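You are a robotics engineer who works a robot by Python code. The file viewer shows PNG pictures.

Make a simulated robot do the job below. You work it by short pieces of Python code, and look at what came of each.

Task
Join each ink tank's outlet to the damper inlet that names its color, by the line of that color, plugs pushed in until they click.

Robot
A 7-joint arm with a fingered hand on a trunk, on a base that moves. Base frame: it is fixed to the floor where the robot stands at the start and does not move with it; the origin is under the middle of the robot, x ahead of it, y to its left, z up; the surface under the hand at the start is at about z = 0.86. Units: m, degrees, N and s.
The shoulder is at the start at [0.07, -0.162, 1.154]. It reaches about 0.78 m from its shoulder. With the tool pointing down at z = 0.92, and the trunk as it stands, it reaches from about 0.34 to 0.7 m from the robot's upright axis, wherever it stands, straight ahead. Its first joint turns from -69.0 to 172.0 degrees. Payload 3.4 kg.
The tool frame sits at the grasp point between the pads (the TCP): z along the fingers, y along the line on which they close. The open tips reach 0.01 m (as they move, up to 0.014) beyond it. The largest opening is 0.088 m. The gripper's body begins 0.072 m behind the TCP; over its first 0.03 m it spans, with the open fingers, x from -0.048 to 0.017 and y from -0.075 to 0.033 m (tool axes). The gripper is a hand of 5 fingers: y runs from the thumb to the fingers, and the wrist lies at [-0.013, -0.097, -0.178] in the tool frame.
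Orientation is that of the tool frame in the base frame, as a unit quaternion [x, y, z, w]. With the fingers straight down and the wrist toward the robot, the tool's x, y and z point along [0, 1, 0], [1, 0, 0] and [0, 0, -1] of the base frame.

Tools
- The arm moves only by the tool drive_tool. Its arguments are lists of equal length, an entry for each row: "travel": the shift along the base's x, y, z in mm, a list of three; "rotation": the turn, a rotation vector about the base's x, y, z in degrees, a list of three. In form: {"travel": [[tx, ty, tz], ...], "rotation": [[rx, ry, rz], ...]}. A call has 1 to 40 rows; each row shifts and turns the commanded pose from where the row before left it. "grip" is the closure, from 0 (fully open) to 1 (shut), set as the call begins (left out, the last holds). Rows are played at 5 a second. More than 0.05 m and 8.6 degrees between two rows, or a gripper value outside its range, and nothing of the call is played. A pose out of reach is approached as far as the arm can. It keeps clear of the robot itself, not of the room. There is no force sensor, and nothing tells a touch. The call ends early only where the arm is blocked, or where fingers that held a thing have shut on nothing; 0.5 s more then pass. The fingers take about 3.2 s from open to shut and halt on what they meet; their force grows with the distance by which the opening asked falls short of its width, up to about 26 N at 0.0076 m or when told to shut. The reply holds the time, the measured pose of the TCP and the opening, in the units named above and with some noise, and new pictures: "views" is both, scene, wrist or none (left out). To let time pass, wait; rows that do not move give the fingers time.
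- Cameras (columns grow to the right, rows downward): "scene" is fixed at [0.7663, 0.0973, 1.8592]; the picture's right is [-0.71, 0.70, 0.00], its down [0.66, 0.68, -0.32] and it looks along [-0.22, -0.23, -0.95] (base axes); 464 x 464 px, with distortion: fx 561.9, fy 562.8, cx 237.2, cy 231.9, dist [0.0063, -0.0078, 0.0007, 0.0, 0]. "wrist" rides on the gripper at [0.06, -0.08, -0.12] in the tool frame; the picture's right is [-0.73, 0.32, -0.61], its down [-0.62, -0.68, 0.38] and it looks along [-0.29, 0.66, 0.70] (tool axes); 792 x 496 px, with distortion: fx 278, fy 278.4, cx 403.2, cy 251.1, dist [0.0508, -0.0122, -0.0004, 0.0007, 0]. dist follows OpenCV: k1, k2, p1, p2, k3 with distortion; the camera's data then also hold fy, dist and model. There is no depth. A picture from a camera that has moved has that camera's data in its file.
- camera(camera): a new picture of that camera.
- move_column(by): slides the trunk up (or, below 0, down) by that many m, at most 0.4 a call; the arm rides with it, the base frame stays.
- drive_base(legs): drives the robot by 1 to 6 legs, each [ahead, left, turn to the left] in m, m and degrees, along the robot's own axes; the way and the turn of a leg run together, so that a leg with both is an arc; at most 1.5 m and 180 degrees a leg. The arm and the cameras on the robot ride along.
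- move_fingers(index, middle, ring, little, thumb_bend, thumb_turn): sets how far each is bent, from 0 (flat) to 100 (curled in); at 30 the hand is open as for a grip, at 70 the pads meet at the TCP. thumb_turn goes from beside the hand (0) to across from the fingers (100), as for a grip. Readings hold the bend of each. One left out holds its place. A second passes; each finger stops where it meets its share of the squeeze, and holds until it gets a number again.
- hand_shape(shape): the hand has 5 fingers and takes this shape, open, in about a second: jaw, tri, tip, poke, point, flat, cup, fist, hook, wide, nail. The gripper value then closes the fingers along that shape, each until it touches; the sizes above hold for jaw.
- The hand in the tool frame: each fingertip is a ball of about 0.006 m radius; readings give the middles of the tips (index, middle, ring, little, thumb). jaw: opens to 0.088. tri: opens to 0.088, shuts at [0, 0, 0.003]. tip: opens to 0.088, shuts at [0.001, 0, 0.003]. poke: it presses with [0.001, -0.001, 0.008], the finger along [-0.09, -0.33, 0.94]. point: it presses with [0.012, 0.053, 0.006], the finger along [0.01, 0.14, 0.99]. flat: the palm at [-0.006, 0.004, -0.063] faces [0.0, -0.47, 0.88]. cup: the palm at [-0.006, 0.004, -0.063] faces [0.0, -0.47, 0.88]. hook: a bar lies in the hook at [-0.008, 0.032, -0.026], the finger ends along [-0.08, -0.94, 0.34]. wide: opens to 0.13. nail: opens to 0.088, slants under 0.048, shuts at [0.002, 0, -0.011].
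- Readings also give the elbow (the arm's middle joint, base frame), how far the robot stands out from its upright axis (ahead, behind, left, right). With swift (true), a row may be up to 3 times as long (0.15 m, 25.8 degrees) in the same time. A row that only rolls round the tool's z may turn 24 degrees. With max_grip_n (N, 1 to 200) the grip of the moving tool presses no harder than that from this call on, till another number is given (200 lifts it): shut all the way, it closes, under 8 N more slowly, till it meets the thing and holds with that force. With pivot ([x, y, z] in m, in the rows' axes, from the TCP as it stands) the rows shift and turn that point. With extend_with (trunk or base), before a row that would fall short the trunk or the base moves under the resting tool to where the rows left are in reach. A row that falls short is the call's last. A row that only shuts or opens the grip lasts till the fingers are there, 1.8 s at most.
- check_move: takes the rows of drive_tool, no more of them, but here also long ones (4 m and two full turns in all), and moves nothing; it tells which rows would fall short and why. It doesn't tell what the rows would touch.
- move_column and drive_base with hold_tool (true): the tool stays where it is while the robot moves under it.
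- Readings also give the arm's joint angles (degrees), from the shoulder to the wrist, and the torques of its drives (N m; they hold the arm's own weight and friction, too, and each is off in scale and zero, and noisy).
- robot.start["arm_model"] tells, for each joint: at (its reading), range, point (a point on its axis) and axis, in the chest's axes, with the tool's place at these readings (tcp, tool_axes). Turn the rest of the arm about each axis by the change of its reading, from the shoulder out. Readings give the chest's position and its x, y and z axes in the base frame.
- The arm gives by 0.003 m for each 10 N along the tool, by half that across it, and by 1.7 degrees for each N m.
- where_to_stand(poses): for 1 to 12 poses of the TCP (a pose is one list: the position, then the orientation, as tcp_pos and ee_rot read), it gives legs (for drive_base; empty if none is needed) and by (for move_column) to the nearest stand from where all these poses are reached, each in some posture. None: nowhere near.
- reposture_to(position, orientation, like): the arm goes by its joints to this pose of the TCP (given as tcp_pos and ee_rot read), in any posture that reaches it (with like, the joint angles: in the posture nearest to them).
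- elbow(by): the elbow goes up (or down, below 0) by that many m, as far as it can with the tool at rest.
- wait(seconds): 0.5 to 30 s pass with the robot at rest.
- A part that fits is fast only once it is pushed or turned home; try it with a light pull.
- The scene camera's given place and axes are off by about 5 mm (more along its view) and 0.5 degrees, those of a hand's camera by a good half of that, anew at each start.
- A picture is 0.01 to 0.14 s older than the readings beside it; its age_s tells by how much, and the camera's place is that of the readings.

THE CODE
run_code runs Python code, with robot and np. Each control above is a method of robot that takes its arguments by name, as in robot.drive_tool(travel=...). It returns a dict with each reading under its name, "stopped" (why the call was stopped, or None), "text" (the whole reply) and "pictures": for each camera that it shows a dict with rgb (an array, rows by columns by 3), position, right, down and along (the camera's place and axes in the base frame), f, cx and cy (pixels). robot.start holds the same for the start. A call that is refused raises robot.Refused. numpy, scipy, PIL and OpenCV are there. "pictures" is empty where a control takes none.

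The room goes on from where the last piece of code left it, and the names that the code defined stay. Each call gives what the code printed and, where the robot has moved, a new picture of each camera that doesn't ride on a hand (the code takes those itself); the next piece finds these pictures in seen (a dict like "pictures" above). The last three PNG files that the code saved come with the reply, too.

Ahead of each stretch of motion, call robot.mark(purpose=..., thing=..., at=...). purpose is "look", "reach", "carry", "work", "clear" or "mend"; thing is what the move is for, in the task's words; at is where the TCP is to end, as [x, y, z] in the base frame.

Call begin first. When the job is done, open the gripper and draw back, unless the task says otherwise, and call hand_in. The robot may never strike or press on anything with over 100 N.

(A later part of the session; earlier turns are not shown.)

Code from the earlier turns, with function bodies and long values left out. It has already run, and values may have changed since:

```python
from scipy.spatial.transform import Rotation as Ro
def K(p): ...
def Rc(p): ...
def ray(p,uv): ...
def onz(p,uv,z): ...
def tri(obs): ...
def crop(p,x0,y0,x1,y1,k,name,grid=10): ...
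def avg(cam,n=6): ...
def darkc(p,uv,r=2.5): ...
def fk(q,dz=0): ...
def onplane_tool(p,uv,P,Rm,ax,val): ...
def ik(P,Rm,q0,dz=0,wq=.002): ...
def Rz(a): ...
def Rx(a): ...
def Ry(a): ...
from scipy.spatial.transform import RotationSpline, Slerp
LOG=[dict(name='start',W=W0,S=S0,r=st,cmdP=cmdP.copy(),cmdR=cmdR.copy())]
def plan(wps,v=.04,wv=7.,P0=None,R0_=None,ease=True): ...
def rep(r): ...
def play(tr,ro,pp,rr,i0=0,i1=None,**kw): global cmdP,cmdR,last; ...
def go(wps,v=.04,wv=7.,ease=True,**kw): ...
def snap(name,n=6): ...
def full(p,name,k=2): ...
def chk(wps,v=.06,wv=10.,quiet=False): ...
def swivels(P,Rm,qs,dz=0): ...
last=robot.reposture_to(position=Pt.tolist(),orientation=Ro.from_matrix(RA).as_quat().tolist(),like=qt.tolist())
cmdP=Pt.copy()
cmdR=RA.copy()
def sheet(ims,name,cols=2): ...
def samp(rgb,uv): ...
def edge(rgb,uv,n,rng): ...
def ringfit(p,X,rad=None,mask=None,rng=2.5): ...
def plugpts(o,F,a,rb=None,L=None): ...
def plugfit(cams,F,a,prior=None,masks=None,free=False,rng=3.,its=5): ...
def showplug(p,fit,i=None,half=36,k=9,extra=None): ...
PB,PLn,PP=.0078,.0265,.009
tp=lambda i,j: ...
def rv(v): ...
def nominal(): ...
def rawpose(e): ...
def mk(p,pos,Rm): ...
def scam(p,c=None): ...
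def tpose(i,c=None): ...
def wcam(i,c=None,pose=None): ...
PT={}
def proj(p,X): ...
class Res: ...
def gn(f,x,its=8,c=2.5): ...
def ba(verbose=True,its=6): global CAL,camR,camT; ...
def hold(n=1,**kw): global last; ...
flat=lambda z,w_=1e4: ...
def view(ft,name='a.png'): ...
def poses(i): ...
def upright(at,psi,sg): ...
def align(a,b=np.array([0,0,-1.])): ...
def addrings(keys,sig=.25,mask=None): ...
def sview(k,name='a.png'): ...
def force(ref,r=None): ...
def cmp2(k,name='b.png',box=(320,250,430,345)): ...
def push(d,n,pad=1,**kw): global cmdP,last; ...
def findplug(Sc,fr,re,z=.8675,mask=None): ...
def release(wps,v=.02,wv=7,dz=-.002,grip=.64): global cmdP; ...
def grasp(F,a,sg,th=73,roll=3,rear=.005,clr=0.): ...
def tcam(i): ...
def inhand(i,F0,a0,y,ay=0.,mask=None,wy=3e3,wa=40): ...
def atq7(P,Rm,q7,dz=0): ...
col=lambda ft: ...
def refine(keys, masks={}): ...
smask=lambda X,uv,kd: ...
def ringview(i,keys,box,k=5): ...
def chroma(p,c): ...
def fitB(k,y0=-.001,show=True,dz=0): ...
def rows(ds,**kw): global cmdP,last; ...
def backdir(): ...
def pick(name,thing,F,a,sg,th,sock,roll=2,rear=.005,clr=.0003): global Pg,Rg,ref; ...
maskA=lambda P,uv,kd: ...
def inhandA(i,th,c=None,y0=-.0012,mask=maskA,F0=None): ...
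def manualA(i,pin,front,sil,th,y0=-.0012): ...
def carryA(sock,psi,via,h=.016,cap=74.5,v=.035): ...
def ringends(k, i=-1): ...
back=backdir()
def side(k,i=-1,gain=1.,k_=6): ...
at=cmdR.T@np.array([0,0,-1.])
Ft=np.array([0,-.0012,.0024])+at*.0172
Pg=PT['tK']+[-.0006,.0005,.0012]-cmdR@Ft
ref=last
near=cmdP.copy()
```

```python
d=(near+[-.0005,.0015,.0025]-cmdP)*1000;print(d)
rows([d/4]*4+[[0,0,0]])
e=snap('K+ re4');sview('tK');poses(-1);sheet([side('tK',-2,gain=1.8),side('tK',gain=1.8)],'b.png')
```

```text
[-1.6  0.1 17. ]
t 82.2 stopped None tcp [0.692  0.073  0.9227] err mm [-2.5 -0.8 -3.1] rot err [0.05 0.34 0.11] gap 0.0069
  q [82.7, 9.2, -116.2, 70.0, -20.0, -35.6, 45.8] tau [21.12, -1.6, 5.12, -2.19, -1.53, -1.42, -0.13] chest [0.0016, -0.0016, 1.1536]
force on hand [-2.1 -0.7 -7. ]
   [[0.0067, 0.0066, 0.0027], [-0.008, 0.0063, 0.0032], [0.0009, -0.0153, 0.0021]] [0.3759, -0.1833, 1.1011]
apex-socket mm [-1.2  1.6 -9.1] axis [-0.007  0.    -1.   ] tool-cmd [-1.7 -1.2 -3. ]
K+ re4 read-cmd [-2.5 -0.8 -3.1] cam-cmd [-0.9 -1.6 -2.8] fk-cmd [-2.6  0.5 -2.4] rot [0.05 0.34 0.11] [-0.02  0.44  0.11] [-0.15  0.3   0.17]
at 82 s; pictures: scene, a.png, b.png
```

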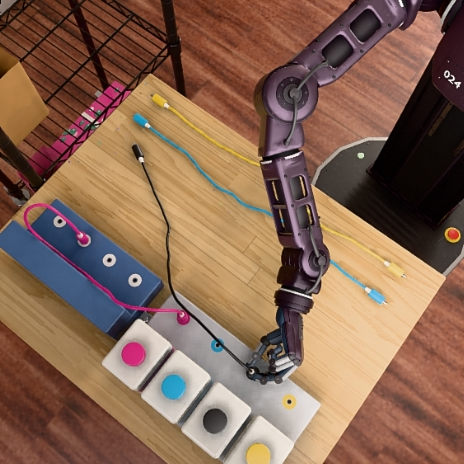

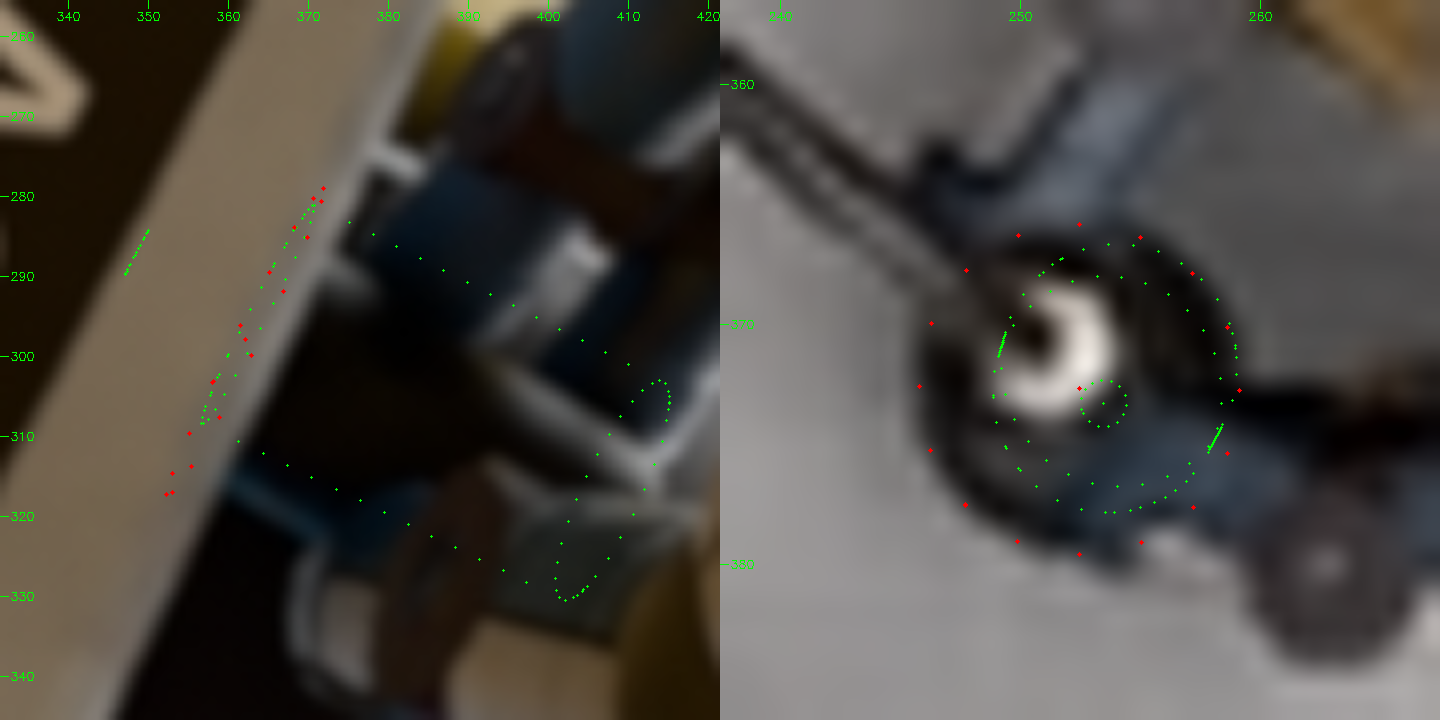

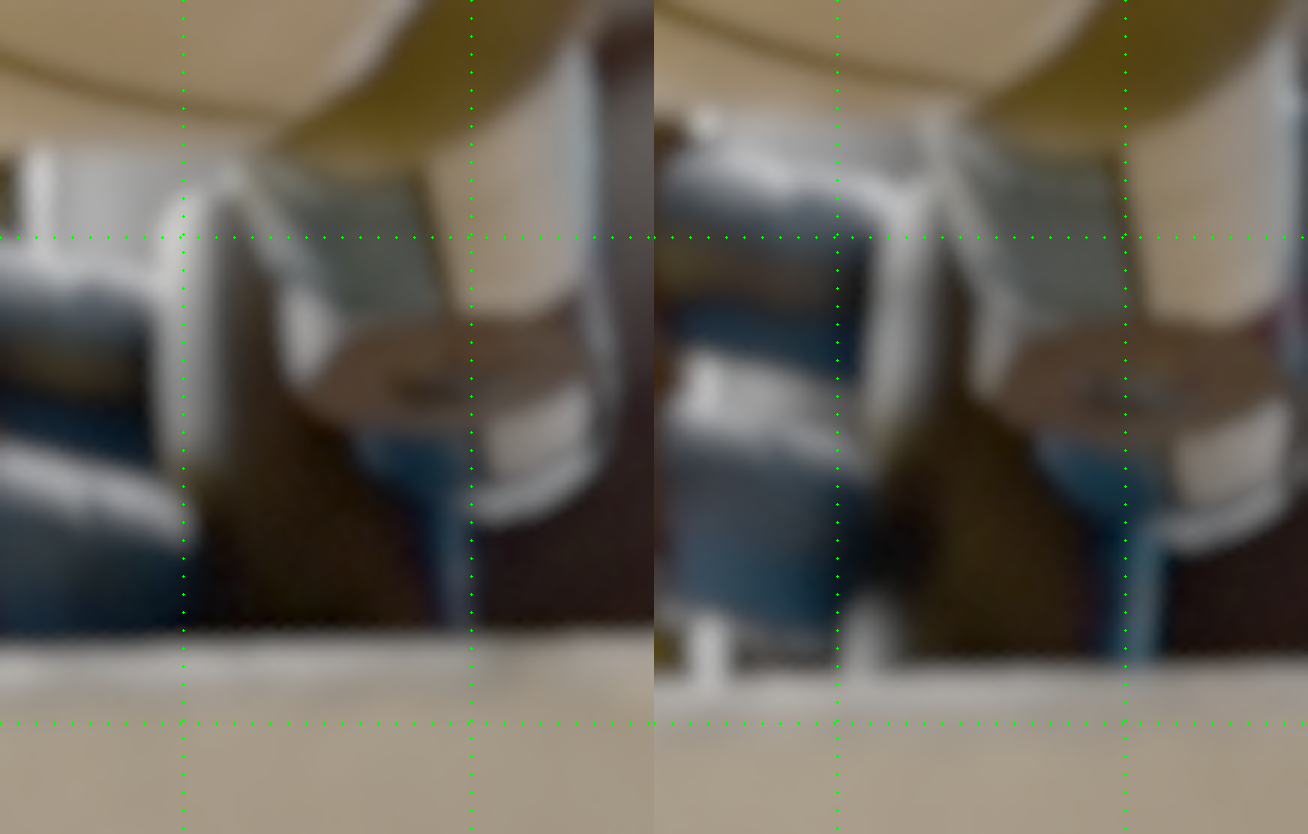

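```python
back=backdir();P1=cmdP+back*.045+[0,0,.026]
robot.mark(purpose='clear',thing='black line, tank-end plug',at=P1.tolist())
release([(cmdP+back*.02+[0,0,.005],cmdR),(P1,cmdR)],dz=-.003)
e=snap('K+ left2');i0=[j for j,x in enumerate(LOG) if x['name']=='K+ left'][0]
sheet([side('tK',i0,gain=1.8,k_=4),side('tK',gain=1.8,k_=4),side('tM',18,k_=4)],'a.png',3)
Sc=scam(e['S']);sheet([crop(Sc,232,352,272,392,12,None),crop(Sc,163,298,203,338,12,None),crop(Sc,118,132,158,172,12,None)],'b.png',3)
```

```text
t 84.3 stopped None tcp [0.6496 0.0816 0.9515] err mm [-0.5  0.7 -0.3] rot err [-0.01 -0.07 -0.06] gap 0.0326
  q [88.5, 11.8, -118.1, 86.0, -12.9, -46.4, 41.5] tau [14.58, -0.17, 3.95, -1.29, -0.57, -0.33, 0.02] chest [0.0016, -0.0001, 1.1524]
at 84 s; pictures: scene, a.png, b.png
```

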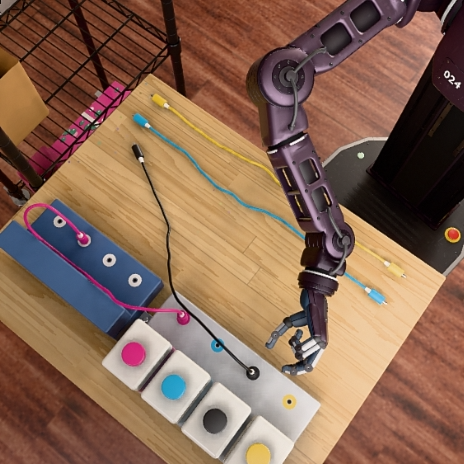

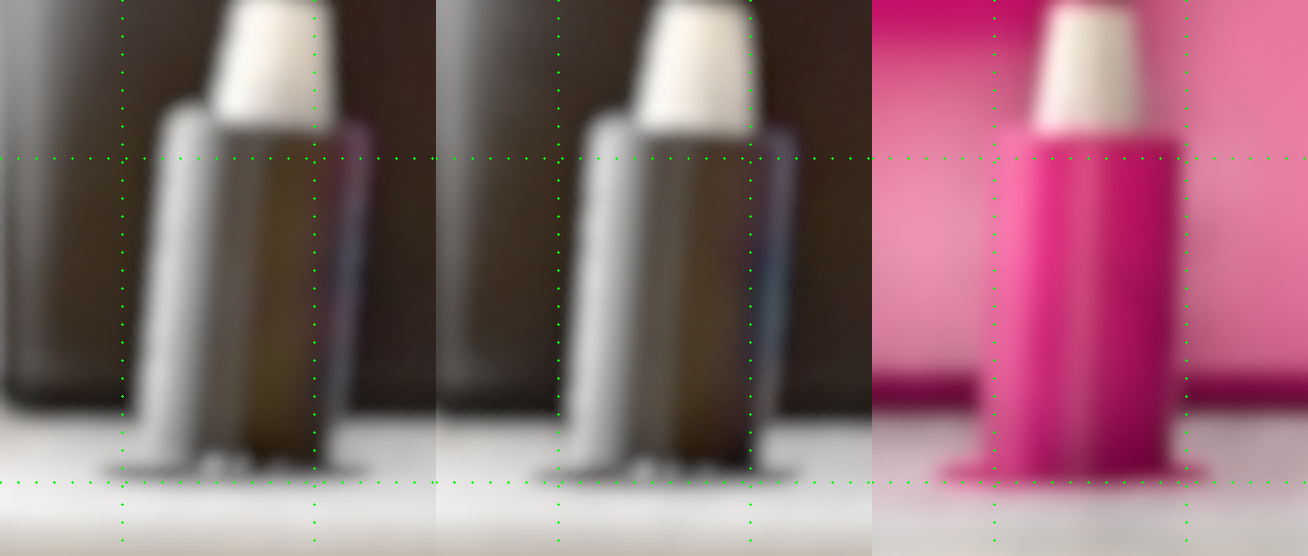

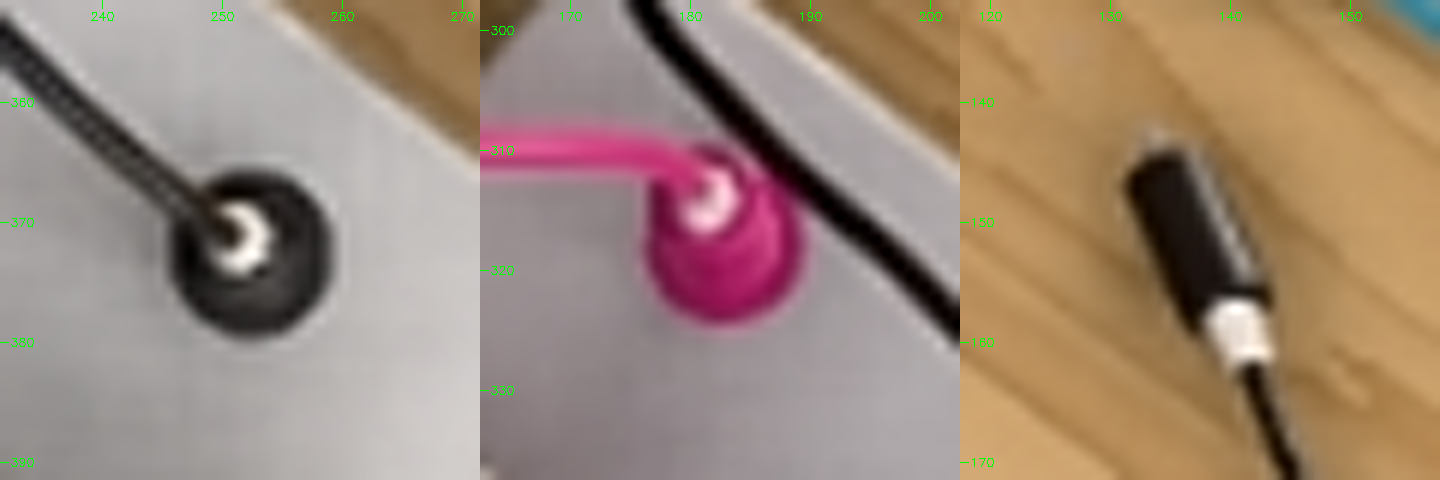

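```python
fk_=findplug(Sc,(134.2,146.3),(139.7,157.8));F,a=fk_['F'],fk_['a']
Pg,Rg=grasp(F,a,-1,th=80,roll=2);print(Pg)
Rm_=Slerp([0,1],Ro.from_matrix([cmdR,Rg]))([.3,.88]).as_matrix()
wps=[([.55,-.02,1.0],Rm_[0]),([.55,-.31,.965],Rm_[1]),(Pg+[0,.003,.025],Rg)]
chk(wps+[(Pg,Rg)])
robot.mark(purpose='reach',thing='black line, damper-end plug',at=Pg.tolist())
go(wps,v=.042,wv=8.3)
def hoverfit(name,F,a,c=None):
    e=snap(name);Wc=wcam(-1);ft=plugfit([chroma(Wc,c) if c else Wc],F,a,prior=flat(.8677),masks=[lambda P,uv,kd:~((uv[:,1]>329)&(uv[:,0]>360))],rng=4,its=7);print(ft['F'],ft['a']);poses(-1)
    sheet([showplug(Wc,ft,0,45,8),showplug(scam(e['S']),ft,None,20,18)],'a.png');return ft
ft=hoverfit('K- hover',F,a);full(LOG[-1]['W'],'w.png')
```

```text
[ 0.5519 -0.4035  0.8675] [-0.3025 -0.9531 -0.    ] 0.63
[ 0.5569 -0.3892  0.8701]
12 every row is in reach
t 88.3 stopped None tcp [ 0.5534 -0.3881  0.8962] err mm [-3.5 -1.9  1.1] rot err [0.39 0.15 0.13] gap 0.0326
  q [101.3, 62.5, -122.4, 92.6, 51.4, -52.3, 64.8] tau [10.69, -2.17, 3.9, -0.95, -0.6, 0.13, 0.06] chest [0.0011, -0.0029, 1.1531]
[ 0.551  -0.4038  0.8677] [-0.3419 -0.9397  0.0003]
K- hover read-cmd [-3.5 -1.9  1.1] cam-cmd [-3.2 -1.8  1.1] fk-cmd [-2.8  0.7  3.1] rot [0.39 0.15 0.13] [ 0.42  0.13 -0.04] [0.27 0.1  0.03]
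at 88 s; pictures: scene, a.png, w.png
```

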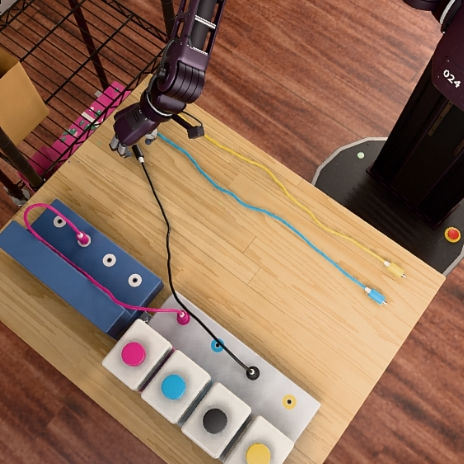

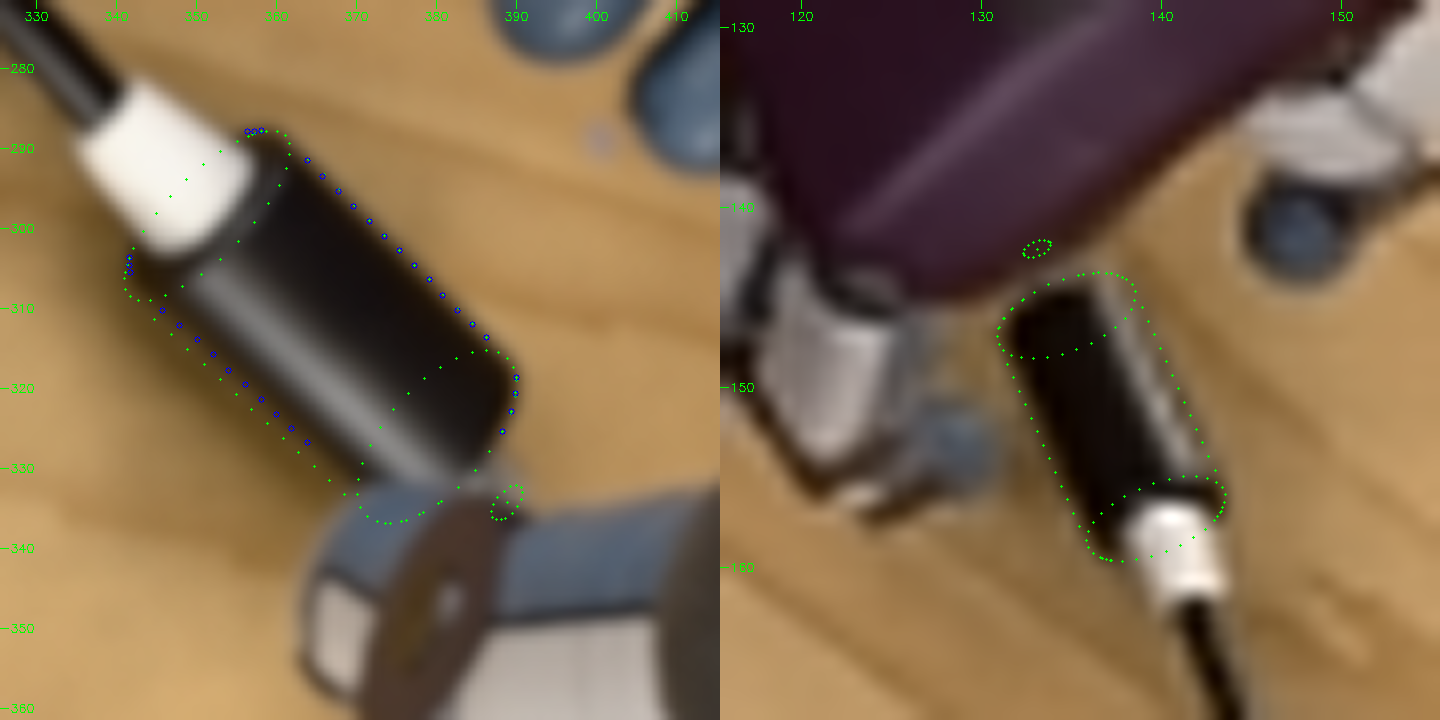

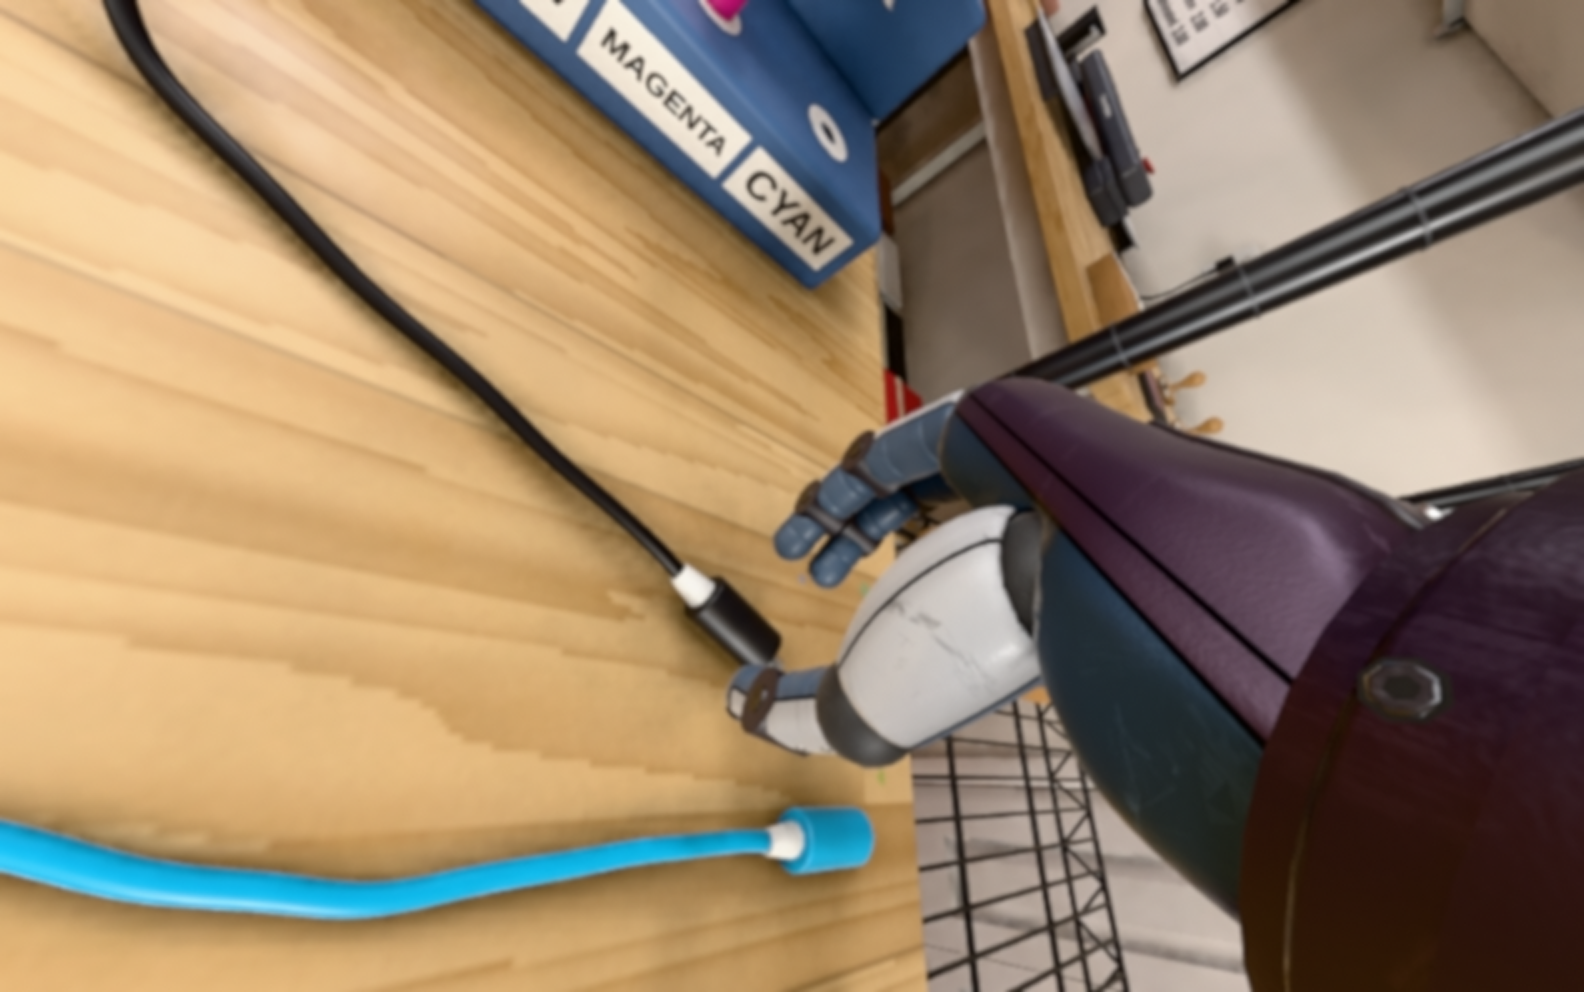

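```python
def down(name,F,a,sg,th,roll=2,rear=.0042,clr=0.,c=None,off=(0,0,0)):
    global ref,Pg,Rg,corr
    ref=last;Pg,Rg=grasp(F,a,sg,th=th,roll=roll,rear=rear,clr=clr)
    go([(Pg+off+[0,0,.012],Rg),(Pg+off,Rg)],v=.012,grip=.71);force(ref);snap(name+' at');poses(-1)
    Wc=wcam(-1);P,Rm=tpose(-1);ft=plugfit([chroma(Wc,c) if c else Wc],F,a,prior=flat(.868),masks=[lambda P,uv,kd:uv[:,1]<322],rng=4,its=7)
    corr=grasp(ft['F'],a,sg,th=th,roll=roll,rear=rear)[0]-P;corr[2]=0;print('plug',ft['F'],ft['a'],'corr mm',corr*1000,'along',corr@a*1000,'tcp z',P[2])
    sheet([showplug(Wc,ft,0,45,8)],'a.png',1)
def shut(name,thing,sock,d=None):
    if d is None: hold(1,grip=1.,max_grip_n=15);force(ref)
    else: rows([np.array(d)*1000]+[[0,0,0]]*3,grip=1.,max_grip_n=15)
    if last['finger_gap']>.0145: hold(1,grip=1.)
    snap(name+' shut');P,Rm=tpose(-1);T=P+np.array(last['fingertips'])[[0,1,4]]@Rm.T;print('tips',T[:,2]);poses(-1)
    if P[2]>.8732 or last['finger_gap']<.0088: print('check grip')
    else:
        robot.mark(purpose='carry',thing=thing,at=(PT[sock]+[0,0,.03]).tolist())
        go([(cmdP+[0,0,.024],cmdR)],v=.008,ease=False);print(last['fingertips'],last['bend']);snap(name+' lift')
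    sheet([crop(LOG[i]['W'],330,250,450,370,6,None) for i in(-2,-1)],'b.png')
F,a=(F+ft['F'])/2,ft['a']
down('K-',F,a,-1,80,clr=-.0003,off=np.array([.001,.0005,0]))
```

```text
t 89.5 stopped None tcp [ 0.5588 -0.3879  0.8712] err mm [0.5 0.5 1.4] rot err [0.17 0.21 0.11] gap 0.0239
  q [96.9, 60.1, -122.0, 89.4, 48.9, -51.1, 69.3] tau [11.08, -1.59, 3.54, -1.28, -0.3, 0.17, 0.04] chest [0.001, -0.0027, 1.1531]
force on hand [ 1.2 -0.4  0. ]
K- at read-cmd [0.5 0.5 1.4] cam-cmd [-0.2 -0.9  1.6] fk-cmd [0.1 2.1 2.7] rot [0.17 0.21 0.11] [0.27 0.17 0.23] [0.18 0.17 0.23]
plug [ 0.5507 -0.4025  0.868 ] [-0.3395 -0.9406  0.0001] corr mm [-1.9016  0.8122  0.    ] along -0.11317530998567457 tcp z 0.8713145949818071
at 90 s; pictures: scene, a.png
```

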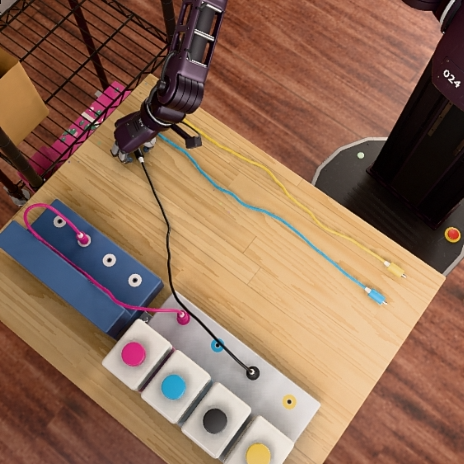

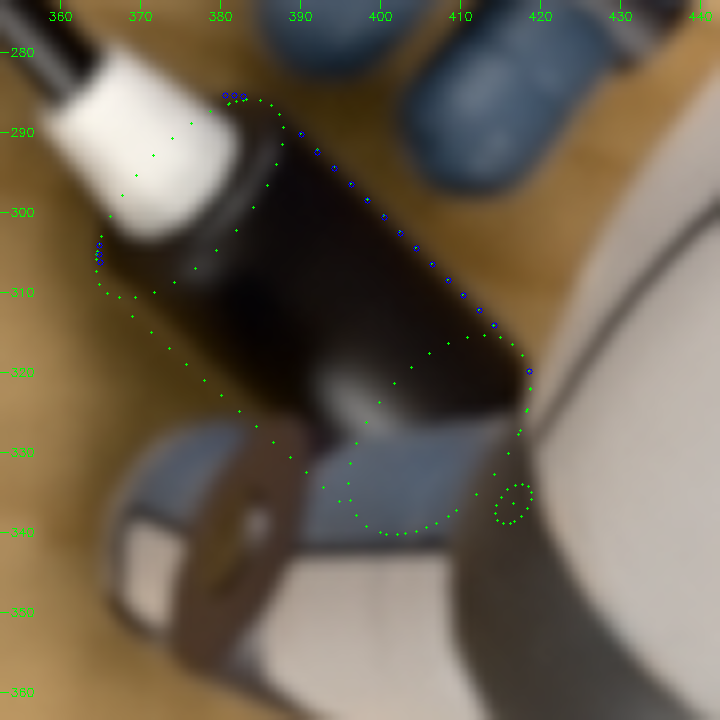

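```python
shut('K-','black line, damper-end plug','dK')
def inhandB(c=None,th=80):
    i=len(LOG)-1;Wt=tcam(i);a0=np.array([-np.sin(np.radians(th-1.5)),-.03,np.cos(np.radians(th-1.5))])
    ft=plugfit([chroma(Wt,c) if c else Wt],[-.016,-.0015,.006],a0,prior=lambda F,a:np.array([((F-a*.015)[1]+.0008)*3e3,(a[1]+.03)*30,(a[2]-a0[2])*40]),masks=[lambda P,uv,kd:uv[:,1]<313],its=6)
    print(ft['F'],ft['a'],ft['rms']);P,Rm=tpose(i);fw=dict(F=P+Rm@ft['F'],a=Rm@ft['a'])
    sheet([showplug(Wt,ft,0,45,8,col(ft)),showplug(scam(LOG[i]['S']),fw,None,15,24,col(fw))],'a.png');return ft['F'],ft['a']
Ft,at=inhandB()
```

```text
t 91.0 stopped None tcp [ 0.5587 -0.3882  0.8711] err mm [0.4 0.2 1.3] rot err [0.4  0.1  0.21] gap 0.0133
  q [96.9, 60.2, -122.0, 89.4, 48.9, -51.0, 69.3] tau [11.28, -1.76, 3.7, -1.28, -0.48, 0.2, 0.07] chest [0.001, -0.0028, 1.1531]
   [[0.0079, 0.012, 0.0029], [-0.0067, 0.0118, 0.0024], [-0.0213, -0.0061, -0.051], [-0.0296, -0.0064, -0.0563], [0.0011, -0.0113, 0.0027]] [65.0, 65.0, 98.0, 99.0, 64.0, 100.0]
force on hand [ 0.1 -0.   0.1]
tips [0.8674 0.8703 0.868 ]
K- shut read-cmd [0.4 0.2 1.3] cam-cmd [-0.2 -1.2  1.5] fk-cmd [-0.1  1.5  2.7] rot [0.4  0.1  0.21] [0.28 0.15 0.2 ] [0.26 0.12 0.2 ]
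t 92.0 stopped None tcp [ 0.5566 -0.3898  0.8945] err mm [-1.7 -1.4  0.7] rot err [0.4  0.1  0.21] gap 0.0131
  q [101.6, 61.0, -123.7, 91.1, 51.7, -52.8, 67.2] tau [10.92, -2.44, 4.02, -1.3, -0.44, 0.15, -0.01] chest [0.0009, -0.0028, 1.1532]
[[0.0079, 0.012, 0.0029], [-0.0067, 0.0118, 0.0024], [-0.0214, -0.0051, -0.0538], [-0.0314, -0.0053, -0.0584], [0.0001, -0.0105, 0.002]] [65.0, 65.0, 100.0, 100.0, 64.0, 100.0]
[-0.0144 -0.0013  0.0048] [-0.9788 -0.0405  0.2006] 0.7362248061659361
at 92 s; pictures: scene, b.png, a.png
```

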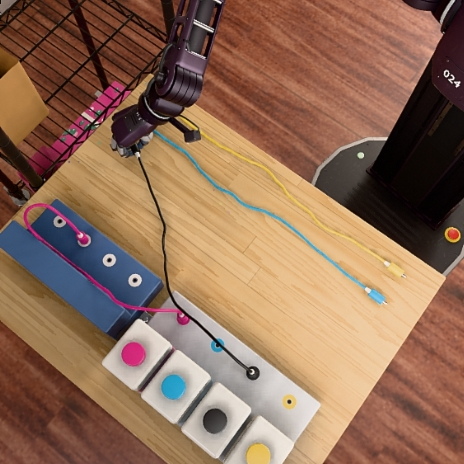

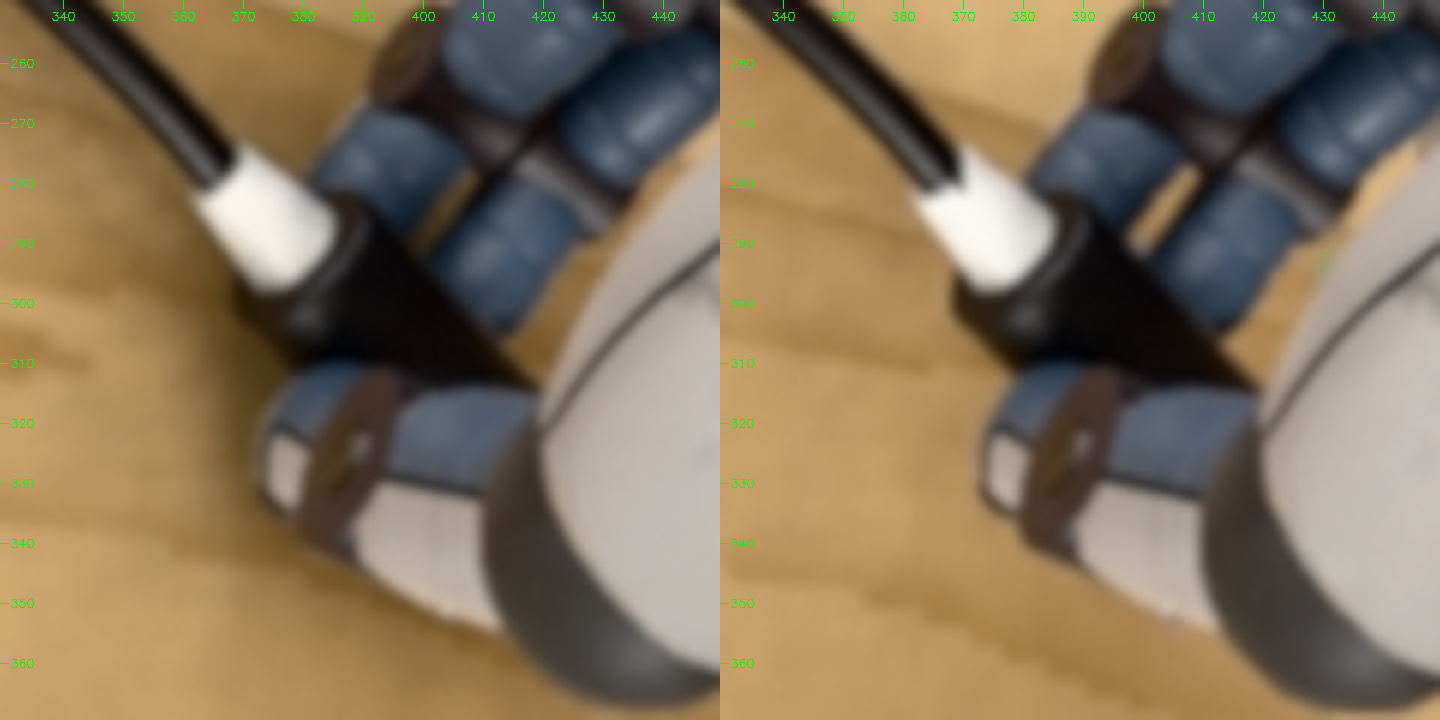

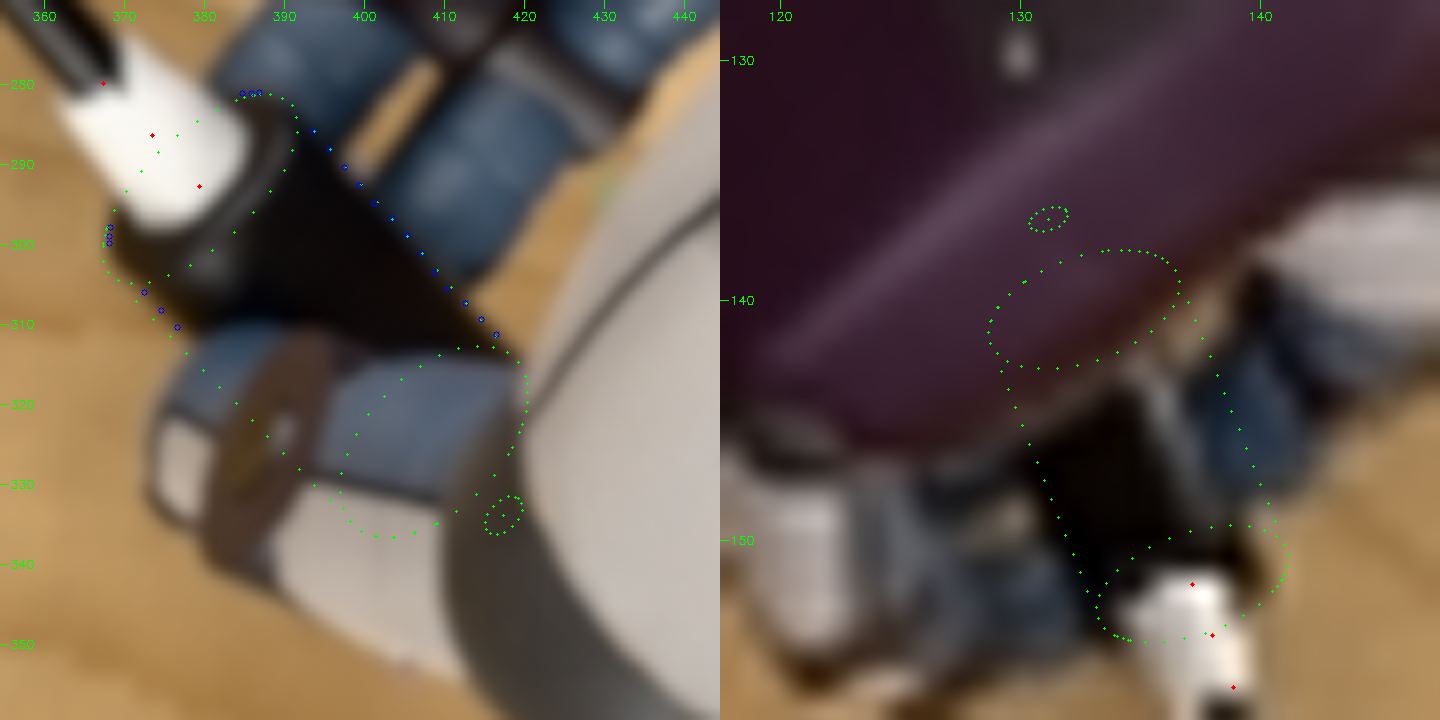

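```python
def ymid(r=None):
    f=(r or last)['fingertips'];return ((f[0][1]+f[1][1])/2+f[4][1])/2-.0003
def inhandB(c=None,th=80):
    i=len(LOG)-1;Wt=tcam(i);a0=np.array([-np.sin(np.radians(th-1.5)),-.03,np.cos(np.radians(th-1.5))]);y0=ymid()
    ft=plugfit([chroma(Wt,c) if c else Wt],[-.0155,y0,.0065],a0,prior=lambda F,a:np.array([((F-a*.015)[1]-y0)*3e3,(a[1]+.03)*30,(a[2]-a0[2])*40]),masks=[lambda P,uv,kd:uv[:,1]<311],its=6)
    print(ft['F'],ft['a'],ft['rms']);P,Rm=tpose(i);fw=dict(F=P+Rm@ft['F'],a=Rm@ft['a'])
    sheet([showplug(Wt,ft,0,45,8,col(ft)),showplug(scam(LOG[i]['S']),fw,None,15,24,col(fw))],'a.png');return ft['F'],ft['a']
Ft,at=inhandB()
def carryB(sock,psi,via,h=.016):
    Ri=upright(at,psi,-1);Ph=PT[sock]+[0,.001,h-.0007]-Ri@(Ft+at*PP)
    Rmid=Slerp([0,1],Ro.from_matrix([cmdR,Ri]))([t for p,t in via]).as_matrix()
    wps=[(p,r) for (p,t),r in zip(via,Rmid)]+[(Ph,Ri)]
    r=chk(wps+[(Ph-[0,0,h+.025],Ri)]);print(atq7(Ph-[0,0,h+.025],Ri,165))
    return wps if 'every row is in reach' in r['text'] else None
wps=carryB('dK',-77,[([.575,-.36,.945],.2),([.68,-.225,.975],.8)])
if wps:
    go(wps,v=.03,wv=7);print(last['fingertips'],last['elbow']);e=snap('K- hover2');sview('dK');full(e['W'],'w.png');poses(-1)
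```

```text
[-0.015  -0.0001  0.0065] [-0.9782 -0.044   0.2027] 0.6666460091527087
11 every row is in reach
(array([ 43.,  16., -42.,  62., -43., -51., 165.]), array([ 0.2916, -0.229 ,  0.9481]), np.float64(0.0))
t 95.9 stopped None tcp [ 0.7283 -0.1863  0.9442] err mm [-0.3  1.4 -1. ] rot err [-0.06 -0.15  0.01] gap 0.0127
  q [56.1, 26.0, -67.6, 69.6, -24.3, -63.4, 172.8] tau [14.89, 0.41, 3.18, 1.63, -1.0, 0.03, 0.0] chest [0.0003, -0.0011, 1.1526]
[[0.0079, 0.012, 0.0029], [-0.0067, 0.0118, 0.0024], [-0.0211, -0.0034, -0.0552], [-0.0308, -0.0038, -0.0592], [0.0001, -0.0105, 0.002]] [0.3141, -0.2727, 1.0055]
apex-socket mm [ 0.5  1.2 13.8] axis [ 0.003 -0.001 -1.   ] tool-cmd [ 0.4  0.2 -1.5]
K- hover2 read-cmd [-0.3  1.4 -1. ] cam-cmd [ 1.1 -0.9 -2. ] fk-cmd [-2.   3.4 -1.9] rot [-0.06 -0.15  0.01] [-0.02 -0.17  0.11] [-0.18 -0.11  0.05]
at 96 s; pictures: scene, a.png, w.png
```

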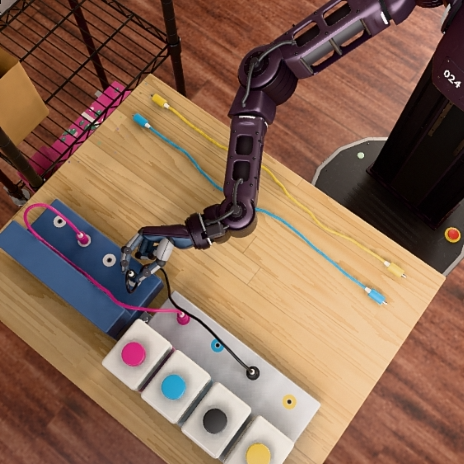

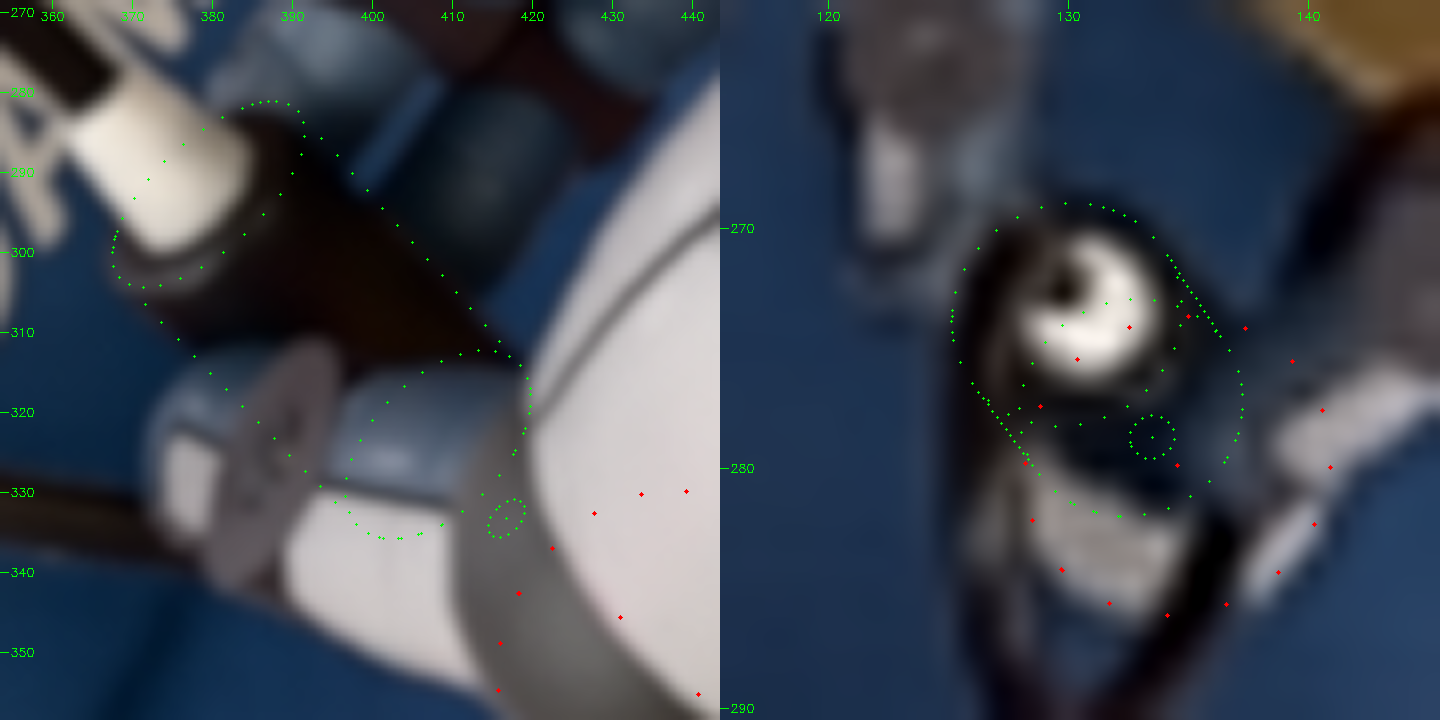

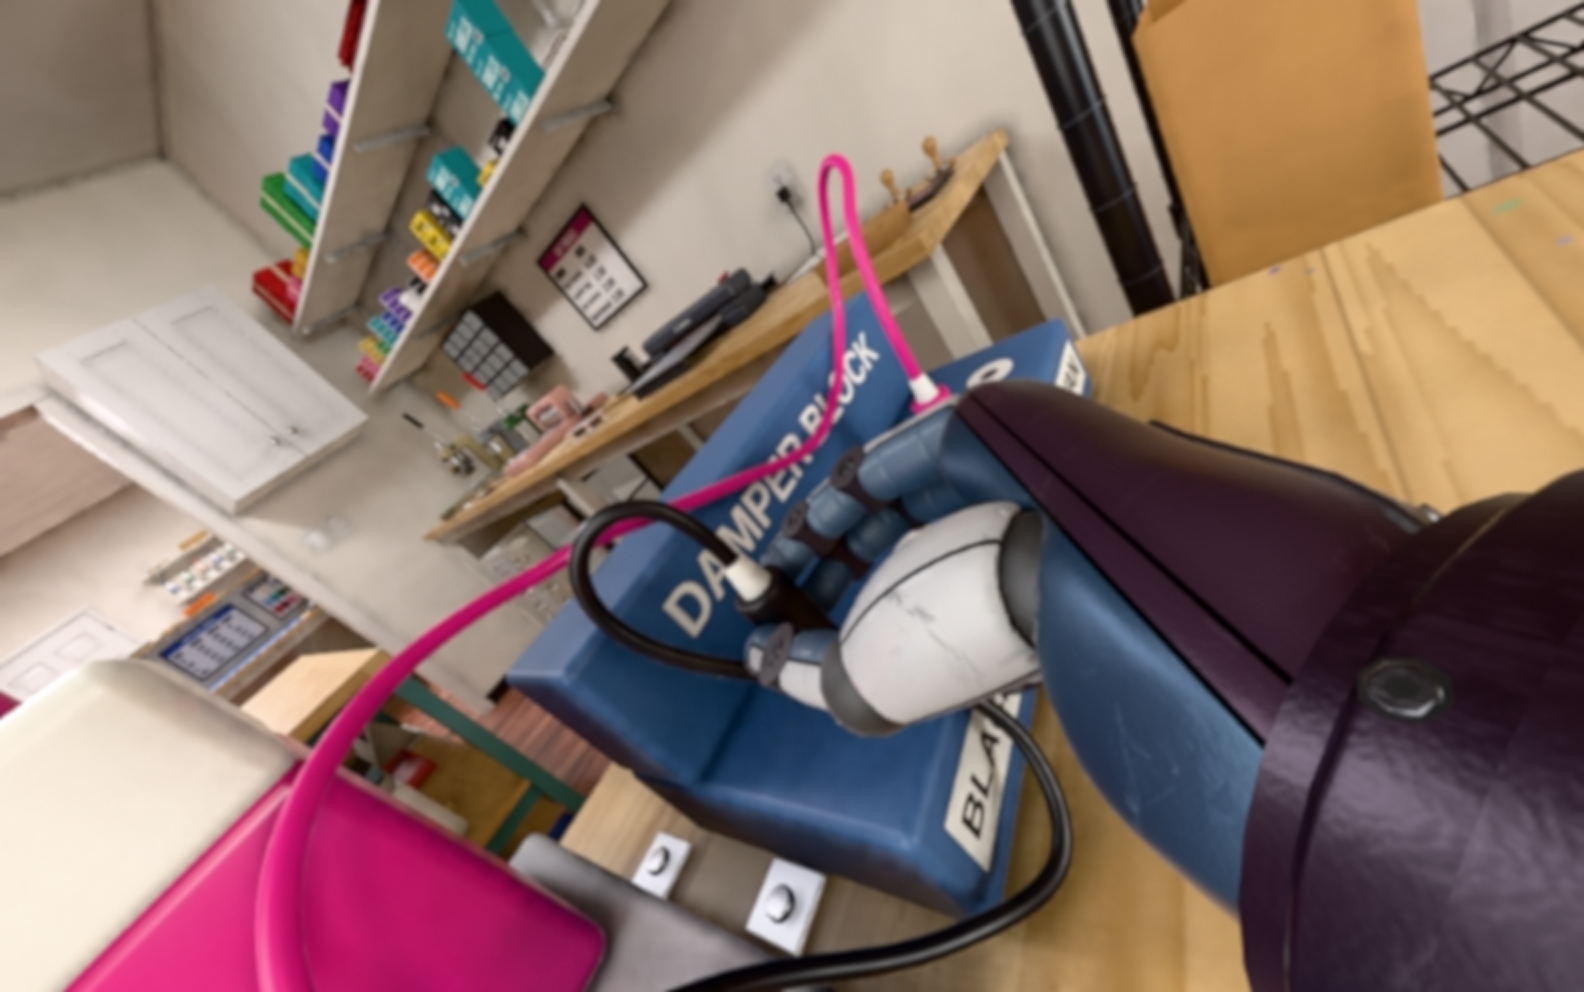

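```python
e=LOG[-1];Wc,Sc=wcam(-1),scam(e['S'])
crop(Sc,105,215,265,385,7,'a.png',10)
crop(Wc,270,230,560,496,4,'b.png',20)
```

```text
at 96 s; pictures: a.png, b.png
```

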